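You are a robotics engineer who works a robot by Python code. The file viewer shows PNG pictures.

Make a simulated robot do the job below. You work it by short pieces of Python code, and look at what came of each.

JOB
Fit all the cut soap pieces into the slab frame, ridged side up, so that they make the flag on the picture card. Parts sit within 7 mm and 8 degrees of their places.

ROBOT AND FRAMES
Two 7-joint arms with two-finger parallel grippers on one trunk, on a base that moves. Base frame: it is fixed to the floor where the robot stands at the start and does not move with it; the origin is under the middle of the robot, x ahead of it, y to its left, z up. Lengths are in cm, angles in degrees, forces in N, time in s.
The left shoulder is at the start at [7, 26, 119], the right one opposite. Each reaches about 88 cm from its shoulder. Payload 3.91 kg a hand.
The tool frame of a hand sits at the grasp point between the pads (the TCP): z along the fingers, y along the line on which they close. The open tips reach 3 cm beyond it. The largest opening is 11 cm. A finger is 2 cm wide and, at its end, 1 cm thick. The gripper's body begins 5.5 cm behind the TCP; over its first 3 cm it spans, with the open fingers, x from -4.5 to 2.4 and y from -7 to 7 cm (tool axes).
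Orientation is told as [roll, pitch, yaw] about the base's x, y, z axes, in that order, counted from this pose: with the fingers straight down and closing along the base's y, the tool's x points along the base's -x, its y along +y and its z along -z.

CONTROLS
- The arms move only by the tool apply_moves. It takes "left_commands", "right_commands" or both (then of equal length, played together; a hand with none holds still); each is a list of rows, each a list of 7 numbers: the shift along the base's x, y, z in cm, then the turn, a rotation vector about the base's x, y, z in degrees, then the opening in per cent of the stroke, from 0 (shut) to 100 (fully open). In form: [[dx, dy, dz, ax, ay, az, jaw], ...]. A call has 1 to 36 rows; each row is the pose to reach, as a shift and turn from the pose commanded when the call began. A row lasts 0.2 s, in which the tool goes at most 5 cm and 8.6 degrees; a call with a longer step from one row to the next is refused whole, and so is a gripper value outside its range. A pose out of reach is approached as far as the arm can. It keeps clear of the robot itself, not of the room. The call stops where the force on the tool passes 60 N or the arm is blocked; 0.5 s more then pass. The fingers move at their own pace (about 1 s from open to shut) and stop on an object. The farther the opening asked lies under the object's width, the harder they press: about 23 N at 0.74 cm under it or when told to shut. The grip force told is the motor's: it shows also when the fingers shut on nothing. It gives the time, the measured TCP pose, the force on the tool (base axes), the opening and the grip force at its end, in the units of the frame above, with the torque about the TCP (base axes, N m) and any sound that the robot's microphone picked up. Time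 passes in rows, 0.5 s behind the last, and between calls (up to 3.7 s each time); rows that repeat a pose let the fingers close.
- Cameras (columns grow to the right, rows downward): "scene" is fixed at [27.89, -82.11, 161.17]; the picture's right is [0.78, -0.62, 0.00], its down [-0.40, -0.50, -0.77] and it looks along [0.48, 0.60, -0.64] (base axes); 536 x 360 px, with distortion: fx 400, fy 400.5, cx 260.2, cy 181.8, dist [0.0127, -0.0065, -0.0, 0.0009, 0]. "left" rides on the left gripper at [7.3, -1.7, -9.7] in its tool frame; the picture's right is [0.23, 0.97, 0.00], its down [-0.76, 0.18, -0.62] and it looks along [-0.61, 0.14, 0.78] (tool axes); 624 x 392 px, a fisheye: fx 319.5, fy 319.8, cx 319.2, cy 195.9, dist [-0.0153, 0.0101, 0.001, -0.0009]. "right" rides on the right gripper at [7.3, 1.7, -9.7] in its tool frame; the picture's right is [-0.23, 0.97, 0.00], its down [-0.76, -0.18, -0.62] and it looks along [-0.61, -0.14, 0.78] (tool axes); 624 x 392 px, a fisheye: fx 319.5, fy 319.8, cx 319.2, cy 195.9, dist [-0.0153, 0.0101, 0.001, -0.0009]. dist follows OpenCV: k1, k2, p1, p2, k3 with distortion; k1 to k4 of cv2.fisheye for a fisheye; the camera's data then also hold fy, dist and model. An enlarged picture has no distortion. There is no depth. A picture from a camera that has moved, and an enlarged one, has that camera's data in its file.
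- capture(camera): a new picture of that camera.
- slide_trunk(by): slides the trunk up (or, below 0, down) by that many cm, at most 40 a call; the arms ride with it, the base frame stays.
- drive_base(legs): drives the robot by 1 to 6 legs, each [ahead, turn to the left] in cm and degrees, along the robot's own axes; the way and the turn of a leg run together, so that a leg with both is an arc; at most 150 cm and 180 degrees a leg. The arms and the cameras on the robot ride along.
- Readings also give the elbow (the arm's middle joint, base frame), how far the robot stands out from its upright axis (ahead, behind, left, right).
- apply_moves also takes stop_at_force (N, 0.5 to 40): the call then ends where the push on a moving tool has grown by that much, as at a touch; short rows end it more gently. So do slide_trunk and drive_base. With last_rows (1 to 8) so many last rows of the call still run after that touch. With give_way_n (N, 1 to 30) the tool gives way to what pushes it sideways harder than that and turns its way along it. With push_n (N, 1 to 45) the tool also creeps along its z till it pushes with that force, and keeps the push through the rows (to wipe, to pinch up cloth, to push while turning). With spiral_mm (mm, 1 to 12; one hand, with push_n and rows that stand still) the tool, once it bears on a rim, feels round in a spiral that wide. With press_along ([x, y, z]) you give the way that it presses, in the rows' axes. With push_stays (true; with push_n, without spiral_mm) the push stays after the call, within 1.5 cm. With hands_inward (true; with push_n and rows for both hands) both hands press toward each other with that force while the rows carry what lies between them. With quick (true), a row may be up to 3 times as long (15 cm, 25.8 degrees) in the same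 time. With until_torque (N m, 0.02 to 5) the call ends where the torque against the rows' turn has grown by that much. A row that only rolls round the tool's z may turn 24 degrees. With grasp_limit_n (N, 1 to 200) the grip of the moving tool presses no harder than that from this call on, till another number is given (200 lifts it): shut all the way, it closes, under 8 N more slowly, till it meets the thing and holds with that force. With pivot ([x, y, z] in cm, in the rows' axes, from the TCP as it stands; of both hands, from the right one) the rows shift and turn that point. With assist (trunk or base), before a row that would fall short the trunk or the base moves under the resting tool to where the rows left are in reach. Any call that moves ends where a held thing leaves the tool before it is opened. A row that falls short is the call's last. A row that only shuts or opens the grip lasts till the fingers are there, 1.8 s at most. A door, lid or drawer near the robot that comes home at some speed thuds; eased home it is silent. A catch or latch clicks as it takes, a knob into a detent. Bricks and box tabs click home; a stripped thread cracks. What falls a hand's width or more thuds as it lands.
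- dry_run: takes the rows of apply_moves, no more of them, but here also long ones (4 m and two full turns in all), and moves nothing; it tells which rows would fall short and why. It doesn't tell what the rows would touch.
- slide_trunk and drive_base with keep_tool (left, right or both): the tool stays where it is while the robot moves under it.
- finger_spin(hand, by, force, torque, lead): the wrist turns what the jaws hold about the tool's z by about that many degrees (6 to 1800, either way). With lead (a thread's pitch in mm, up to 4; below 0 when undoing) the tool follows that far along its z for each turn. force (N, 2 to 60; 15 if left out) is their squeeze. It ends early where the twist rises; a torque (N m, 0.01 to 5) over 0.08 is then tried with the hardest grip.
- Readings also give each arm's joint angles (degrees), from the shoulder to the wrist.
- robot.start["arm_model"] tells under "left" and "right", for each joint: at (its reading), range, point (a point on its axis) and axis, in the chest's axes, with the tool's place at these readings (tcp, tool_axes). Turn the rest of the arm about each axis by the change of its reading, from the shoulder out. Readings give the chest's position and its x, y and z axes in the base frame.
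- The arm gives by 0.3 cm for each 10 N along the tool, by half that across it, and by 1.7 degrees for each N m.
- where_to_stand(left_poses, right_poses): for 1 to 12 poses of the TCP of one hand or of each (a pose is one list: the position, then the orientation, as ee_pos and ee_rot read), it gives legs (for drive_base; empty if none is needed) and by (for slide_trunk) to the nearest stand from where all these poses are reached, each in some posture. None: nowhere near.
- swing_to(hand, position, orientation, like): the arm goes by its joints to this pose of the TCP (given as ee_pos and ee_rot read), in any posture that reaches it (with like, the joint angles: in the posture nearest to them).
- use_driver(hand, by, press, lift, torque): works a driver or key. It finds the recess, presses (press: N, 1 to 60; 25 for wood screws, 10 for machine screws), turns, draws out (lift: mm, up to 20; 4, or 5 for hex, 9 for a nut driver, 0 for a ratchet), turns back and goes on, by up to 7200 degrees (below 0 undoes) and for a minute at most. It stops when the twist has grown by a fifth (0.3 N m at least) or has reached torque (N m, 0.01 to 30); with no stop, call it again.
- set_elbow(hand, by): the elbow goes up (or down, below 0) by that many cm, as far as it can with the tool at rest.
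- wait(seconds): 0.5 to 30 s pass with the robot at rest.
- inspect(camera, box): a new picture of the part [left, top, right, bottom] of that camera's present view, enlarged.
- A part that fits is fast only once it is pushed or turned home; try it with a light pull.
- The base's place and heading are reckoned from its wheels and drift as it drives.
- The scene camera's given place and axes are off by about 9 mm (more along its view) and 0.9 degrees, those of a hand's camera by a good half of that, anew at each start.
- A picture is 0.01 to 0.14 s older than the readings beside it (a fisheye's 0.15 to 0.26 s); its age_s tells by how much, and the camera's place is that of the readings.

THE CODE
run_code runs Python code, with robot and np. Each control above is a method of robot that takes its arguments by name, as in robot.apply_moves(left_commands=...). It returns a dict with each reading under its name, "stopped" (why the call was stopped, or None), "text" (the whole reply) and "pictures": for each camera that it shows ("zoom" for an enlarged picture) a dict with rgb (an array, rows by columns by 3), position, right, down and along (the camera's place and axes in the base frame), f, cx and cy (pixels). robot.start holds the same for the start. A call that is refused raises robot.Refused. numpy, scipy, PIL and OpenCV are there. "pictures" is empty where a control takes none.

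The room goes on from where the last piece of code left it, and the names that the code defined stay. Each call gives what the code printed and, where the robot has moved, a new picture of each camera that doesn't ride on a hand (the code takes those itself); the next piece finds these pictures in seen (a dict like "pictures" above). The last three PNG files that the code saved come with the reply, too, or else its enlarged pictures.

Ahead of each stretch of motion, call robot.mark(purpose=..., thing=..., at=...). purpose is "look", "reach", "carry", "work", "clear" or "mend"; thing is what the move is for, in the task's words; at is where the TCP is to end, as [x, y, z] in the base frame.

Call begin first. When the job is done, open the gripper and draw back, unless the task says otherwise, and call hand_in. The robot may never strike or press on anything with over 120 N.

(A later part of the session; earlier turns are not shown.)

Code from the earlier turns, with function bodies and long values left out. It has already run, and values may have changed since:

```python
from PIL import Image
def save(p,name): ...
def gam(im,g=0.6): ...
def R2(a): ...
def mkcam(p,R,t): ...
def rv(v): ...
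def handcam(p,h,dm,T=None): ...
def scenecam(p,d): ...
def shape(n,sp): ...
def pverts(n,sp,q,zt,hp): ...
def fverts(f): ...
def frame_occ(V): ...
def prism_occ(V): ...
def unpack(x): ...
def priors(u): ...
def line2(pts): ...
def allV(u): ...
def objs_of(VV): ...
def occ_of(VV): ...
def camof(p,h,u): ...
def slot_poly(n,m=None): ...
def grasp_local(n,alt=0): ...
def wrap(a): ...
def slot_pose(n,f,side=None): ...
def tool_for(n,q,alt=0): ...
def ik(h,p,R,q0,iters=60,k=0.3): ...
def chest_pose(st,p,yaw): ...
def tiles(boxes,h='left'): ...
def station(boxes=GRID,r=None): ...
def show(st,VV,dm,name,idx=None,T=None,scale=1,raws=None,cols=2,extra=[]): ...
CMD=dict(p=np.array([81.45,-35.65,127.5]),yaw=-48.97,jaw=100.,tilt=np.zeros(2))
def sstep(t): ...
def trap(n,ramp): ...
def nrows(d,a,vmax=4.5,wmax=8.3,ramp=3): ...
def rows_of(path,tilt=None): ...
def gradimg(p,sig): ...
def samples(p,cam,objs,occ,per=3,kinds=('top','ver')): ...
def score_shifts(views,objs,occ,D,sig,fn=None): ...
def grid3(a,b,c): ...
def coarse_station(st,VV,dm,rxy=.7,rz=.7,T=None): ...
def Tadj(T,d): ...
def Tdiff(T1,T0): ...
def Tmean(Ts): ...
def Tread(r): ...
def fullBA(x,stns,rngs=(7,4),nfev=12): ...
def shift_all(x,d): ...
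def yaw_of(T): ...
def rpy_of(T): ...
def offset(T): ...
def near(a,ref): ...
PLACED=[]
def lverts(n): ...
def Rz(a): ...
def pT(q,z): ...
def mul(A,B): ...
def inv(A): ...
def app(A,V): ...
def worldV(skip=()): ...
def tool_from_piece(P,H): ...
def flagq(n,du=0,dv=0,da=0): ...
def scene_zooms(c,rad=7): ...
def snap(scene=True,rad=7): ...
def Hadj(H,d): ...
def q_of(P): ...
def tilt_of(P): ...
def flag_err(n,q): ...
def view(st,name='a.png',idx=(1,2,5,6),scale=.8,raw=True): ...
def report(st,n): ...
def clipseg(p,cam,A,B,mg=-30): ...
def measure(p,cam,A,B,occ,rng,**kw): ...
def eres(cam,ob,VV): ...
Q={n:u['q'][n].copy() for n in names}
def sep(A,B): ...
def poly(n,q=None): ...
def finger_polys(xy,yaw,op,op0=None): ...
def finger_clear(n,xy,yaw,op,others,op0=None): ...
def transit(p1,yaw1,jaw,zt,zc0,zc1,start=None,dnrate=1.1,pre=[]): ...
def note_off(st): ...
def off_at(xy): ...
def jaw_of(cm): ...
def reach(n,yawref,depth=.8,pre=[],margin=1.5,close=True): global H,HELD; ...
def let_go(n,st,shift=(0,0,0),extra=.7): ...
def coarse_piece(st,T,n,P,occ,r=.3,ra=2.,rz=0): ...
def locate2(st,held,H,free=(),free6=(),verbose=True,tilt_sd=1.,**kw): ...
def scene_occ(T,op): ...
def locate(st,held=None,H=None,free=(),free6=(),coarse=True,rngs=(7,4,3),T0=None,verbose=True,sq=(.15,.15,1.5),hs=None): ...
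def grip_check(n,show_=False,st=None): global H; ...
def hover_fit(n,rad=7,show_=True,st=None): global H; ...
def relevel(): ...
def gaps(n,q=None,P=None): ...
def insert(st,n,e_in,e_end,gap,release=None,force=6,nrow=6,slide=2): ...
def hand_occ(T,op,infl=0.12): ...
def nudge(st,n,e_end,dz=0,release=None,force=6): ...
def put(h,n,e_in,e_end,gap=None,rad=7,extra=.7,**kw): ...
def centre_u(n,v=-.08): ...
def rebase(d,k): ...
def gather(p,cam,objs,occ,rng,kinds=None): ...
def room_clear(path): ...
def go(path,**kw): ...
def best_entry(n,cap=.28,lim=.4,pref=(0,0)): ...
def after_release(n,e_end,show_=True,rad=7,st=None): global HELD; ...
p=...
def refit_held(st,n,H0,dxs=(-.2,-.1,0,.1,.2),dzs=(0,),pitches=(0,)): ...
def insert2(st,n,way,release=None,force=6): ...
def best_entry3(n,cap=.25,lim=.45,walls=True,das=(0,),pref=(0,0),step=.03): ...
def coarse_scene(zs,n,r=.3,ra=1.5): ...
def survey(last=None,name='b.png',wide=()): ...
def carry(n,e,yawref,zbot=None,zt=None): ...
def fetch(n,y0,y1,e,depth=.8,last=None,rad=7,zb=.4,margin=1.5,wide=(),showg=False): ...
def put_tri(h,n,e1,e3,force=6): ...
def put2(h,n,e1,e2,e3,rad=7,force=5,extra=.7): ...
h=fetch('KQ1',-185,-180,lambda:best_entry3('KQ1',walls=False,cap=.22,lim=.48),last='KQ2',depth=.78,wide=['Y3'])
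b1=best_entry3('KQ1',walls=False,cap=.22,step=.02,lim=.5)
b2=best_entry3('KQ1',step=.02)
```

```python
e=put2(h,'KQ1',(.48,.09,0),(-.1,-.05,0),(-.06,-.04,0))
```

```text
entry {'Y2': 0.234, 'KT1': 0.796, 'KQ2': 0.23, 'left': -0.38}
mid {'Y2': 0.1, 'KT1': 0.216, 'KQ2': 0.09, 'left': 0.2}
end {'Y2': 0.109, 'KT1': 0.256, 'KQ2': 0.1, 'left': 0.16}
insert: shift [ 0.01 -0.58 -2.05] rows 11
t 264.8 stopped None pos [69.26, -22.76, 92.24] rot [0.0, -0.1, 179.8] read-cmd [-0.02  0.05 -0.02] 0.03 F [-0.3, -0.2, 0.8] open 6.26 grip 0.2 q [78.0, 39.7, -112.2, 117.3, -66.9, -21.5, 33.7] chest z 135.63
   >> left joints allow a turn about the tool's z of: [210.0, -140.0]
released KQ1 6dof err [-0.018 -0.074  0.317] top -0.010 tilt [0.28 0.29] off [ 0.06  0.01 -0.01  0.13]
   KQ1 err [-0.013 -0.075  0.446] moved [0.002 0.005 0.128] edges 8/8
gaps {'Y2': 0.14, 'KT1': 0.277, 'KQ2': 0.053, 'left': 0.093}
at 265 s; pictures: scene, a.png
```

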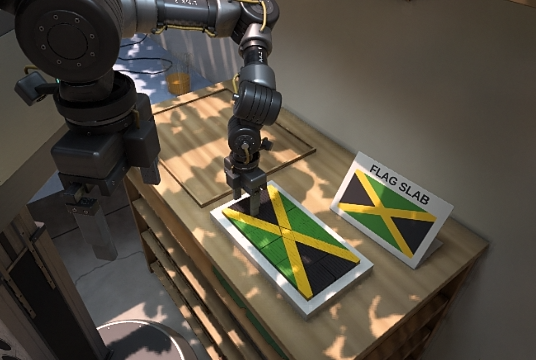

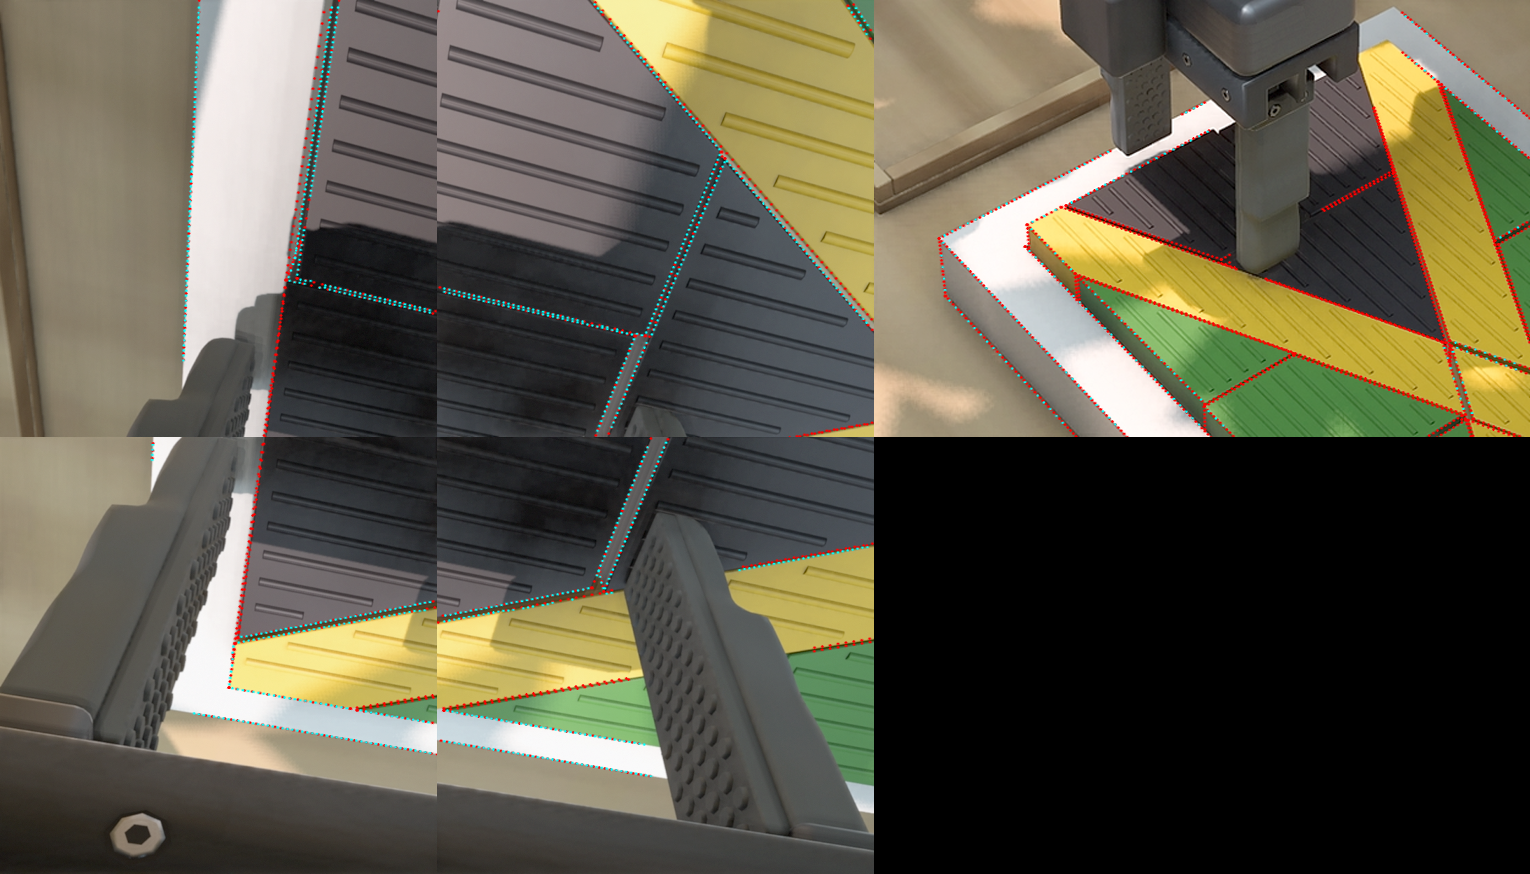

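```python
p0=CMD['p'].copy(); tgt=np.array([80,2,104.]); n=11; sz=trap(8,3); sh=np.r_[0,0,trap(9,3)]
path=[np.r_[p0[:2]+(tgt[:2]-p0[:2])*sh[i],p0[2]+(tgt[2]-p0[2])*sz[min(i,7)],CMD['yaw'],CMD['jaw']+(100-CMD['jaw'])*np.clip((i-1)/5,0,1)] for i in range(n)]
robot.mark(purpose='clear',thing='finished flag slab',at=[80,2,104])
r=go(path); sv=survey('KQ1')
for m in PLACED:
    e_=flag_err(m,Q[m]); print(m,'off %.1f mm, %.1f deg'%(10*np.hypot(*e_[:2]),e_[2]))
print(len(PLACED))
save(robot.inspect(camera='scene',box=[200,140,470,330])['pictures']['zoom'],'a.png')
p=robot.inspect(camera='scene',box=[205,170,380,325])['pictures']['zoom']; Image.fromarray(gam(p['rgb'],.75)).resize((p['rgb'].shape[1]*2,p['rgb'].shape[0]*2),Image.LANCZOS).save('c.png')
```

```text
Traceback (most recent call last):
  File "code81", line 5, in <module>
    r=go(path); sv=survey('KQ1')
  File "code52", line 17, in go
    return _go(path,**kw)
  File "code19", line 9, in go
    r=robot.apply_moves(left_commands=rows,**kw); LAST=r
Refused: row 6 steps farther than a row can; nothing moved
at 265 s; pictures: scene
```

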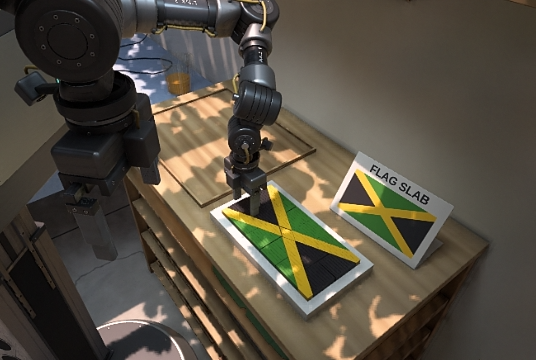

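```python
n=13; sz=trap(9,3); sh=np.r_[0,0,trap(11,3)]
path=[np.r_[p0[:2]+(tgt[:2]-p0[:2])*sh[i],p0[2]+(tgt[2]-p0[2])*sz[min(i,8)],CMD['yaw'],CMD['jaw']+(100-CMD['jaw'])*np.clip((i-1)/5,0,1)] for i in range(n)]
print(np.linalg.norm(np.diff(np.array(path)[:,:3],axis=0),axis=1).max())
r=go(path); sv=survey('KQ1')
for m in PLACED:
    e_=flag_err(m,Q[m]); print(m,'off %.1f mm, %.1f deg'%(10*np.hypot(*e_[:2]),e_[2]))
print(len(PLACED))
save(robot.inspect(camera='scene',box=[200,140,470,330])['pictures']['zoom'],'a.png')
p=robot.inspect(camera='scene',box=[205,170,380,325])['pictures']['zoom']; Image.fromarray(gam(p['rgb'],.75)).resize((p['rgb'].shape[1]*2,p['rgb'].shape[0]*2),Image.LANCZOS).save('c.png')
```

```text
3.903873977580258
t 267.9 stopped None pos [79.95, 2.14, 104.12] rot [0.2, 0.0, 179.9] read-cmd [-0.05  0.14  0.12] 0.13 F [0.0, -0.2, -0.6] open 10.97 grip 0.0 q [100.4, 92.1, -112.6, 130.9, -80.7, -8.2, -3.0] chest z 135.81
   >> left joints allow a turn about the tool's z of: [170.0, -170.0]
survey: scene shift [-0.007  0.003  0.004] F edges 21 22
  last KQ1 top vs level 0.003 tilt [-0.04  0.08]
   KQ1 err [-0.001 -0.075  0.233] moved [ 0.     0.012 -0.212] edges 2/2
GT4 off 0.8 mm, 0.1 deg
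GT1 off 0.6 mm, 0.5 deg
GT2 off 0.5 mm, 0.3 deg
GT3 off 0.5 mm, 0.0 deg
GQ4 off 1.2 mm, -0.0 deg
GQ1 off 1.1 mm, 0.3 deg
GQ2 off 0.6 mm, 0.2 deg
GQ3 off 1.3 mm, -0.2 deg
Y3 off 0.9 mm, 0.3 deg
Y1 off 0.8 mm, 0.0 deg
Y4 off 0.9 mm, 0.1 deg
YD off 1.9 mm, -0.4 deg
Y2 off 0.1 mm, 0.0 deg
KT1 off 2.1 mm, -0.1 deg
KT2 off 1.6 mm, 0.1 deg
KQ3 off 1.9 mm, 0.5 deg
KQ4 off 1.2 mm, 0.1 deg
KQ2 off 2.0 mm, -0.0 deg
KQ1 off 0.8 mm, 0.2 deg
19
at 268 s; pictures: scene, b.png, a.png, c.png
```

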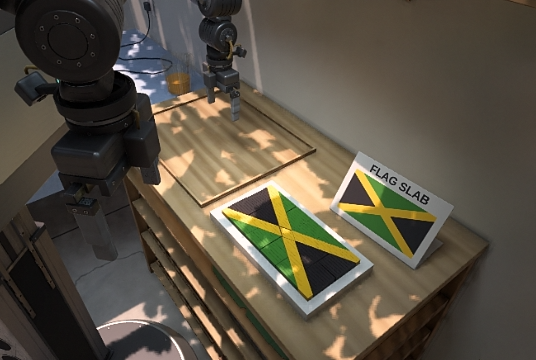

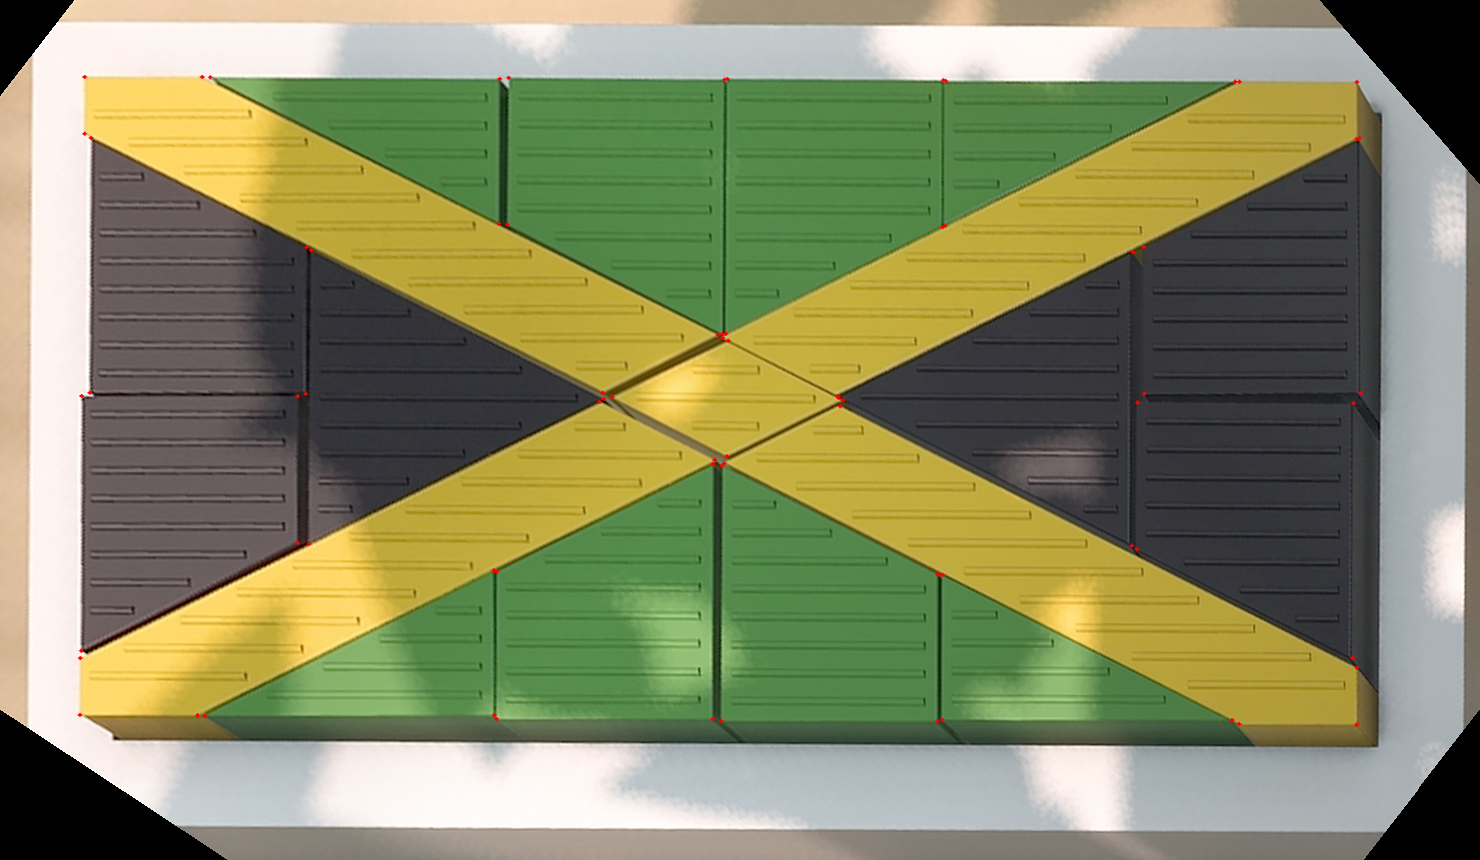

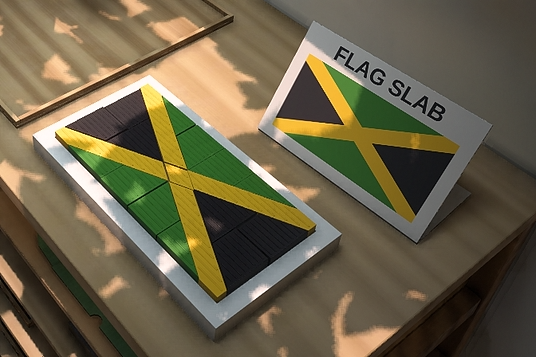

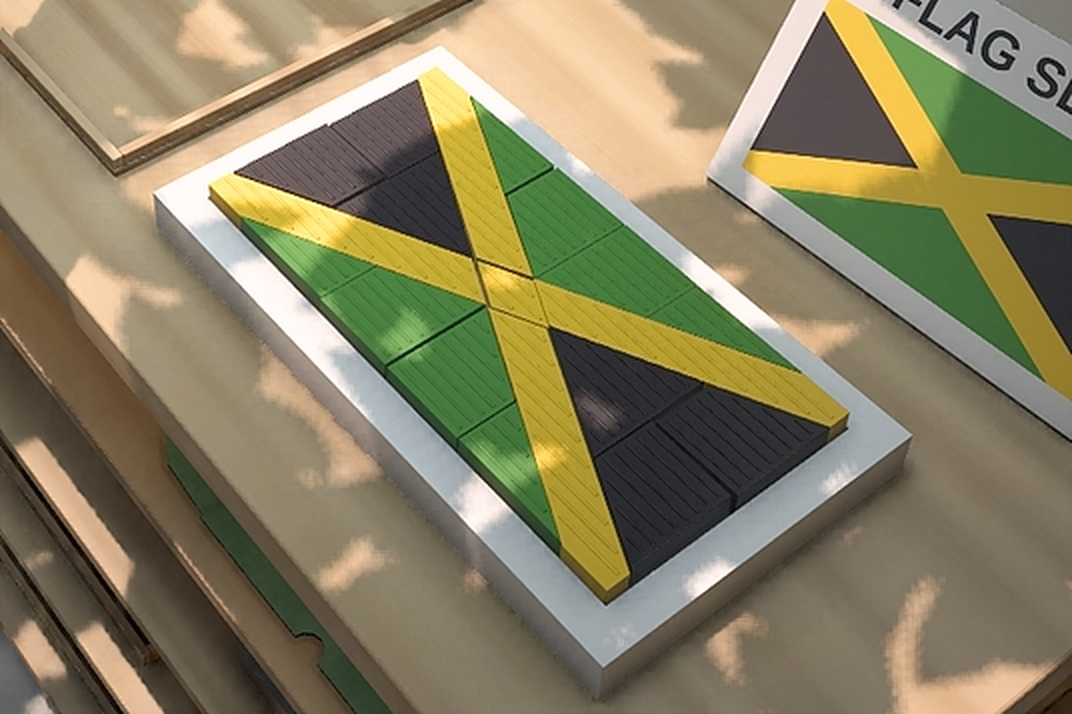

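Request:
hand_in()

```text
Handed in.
```

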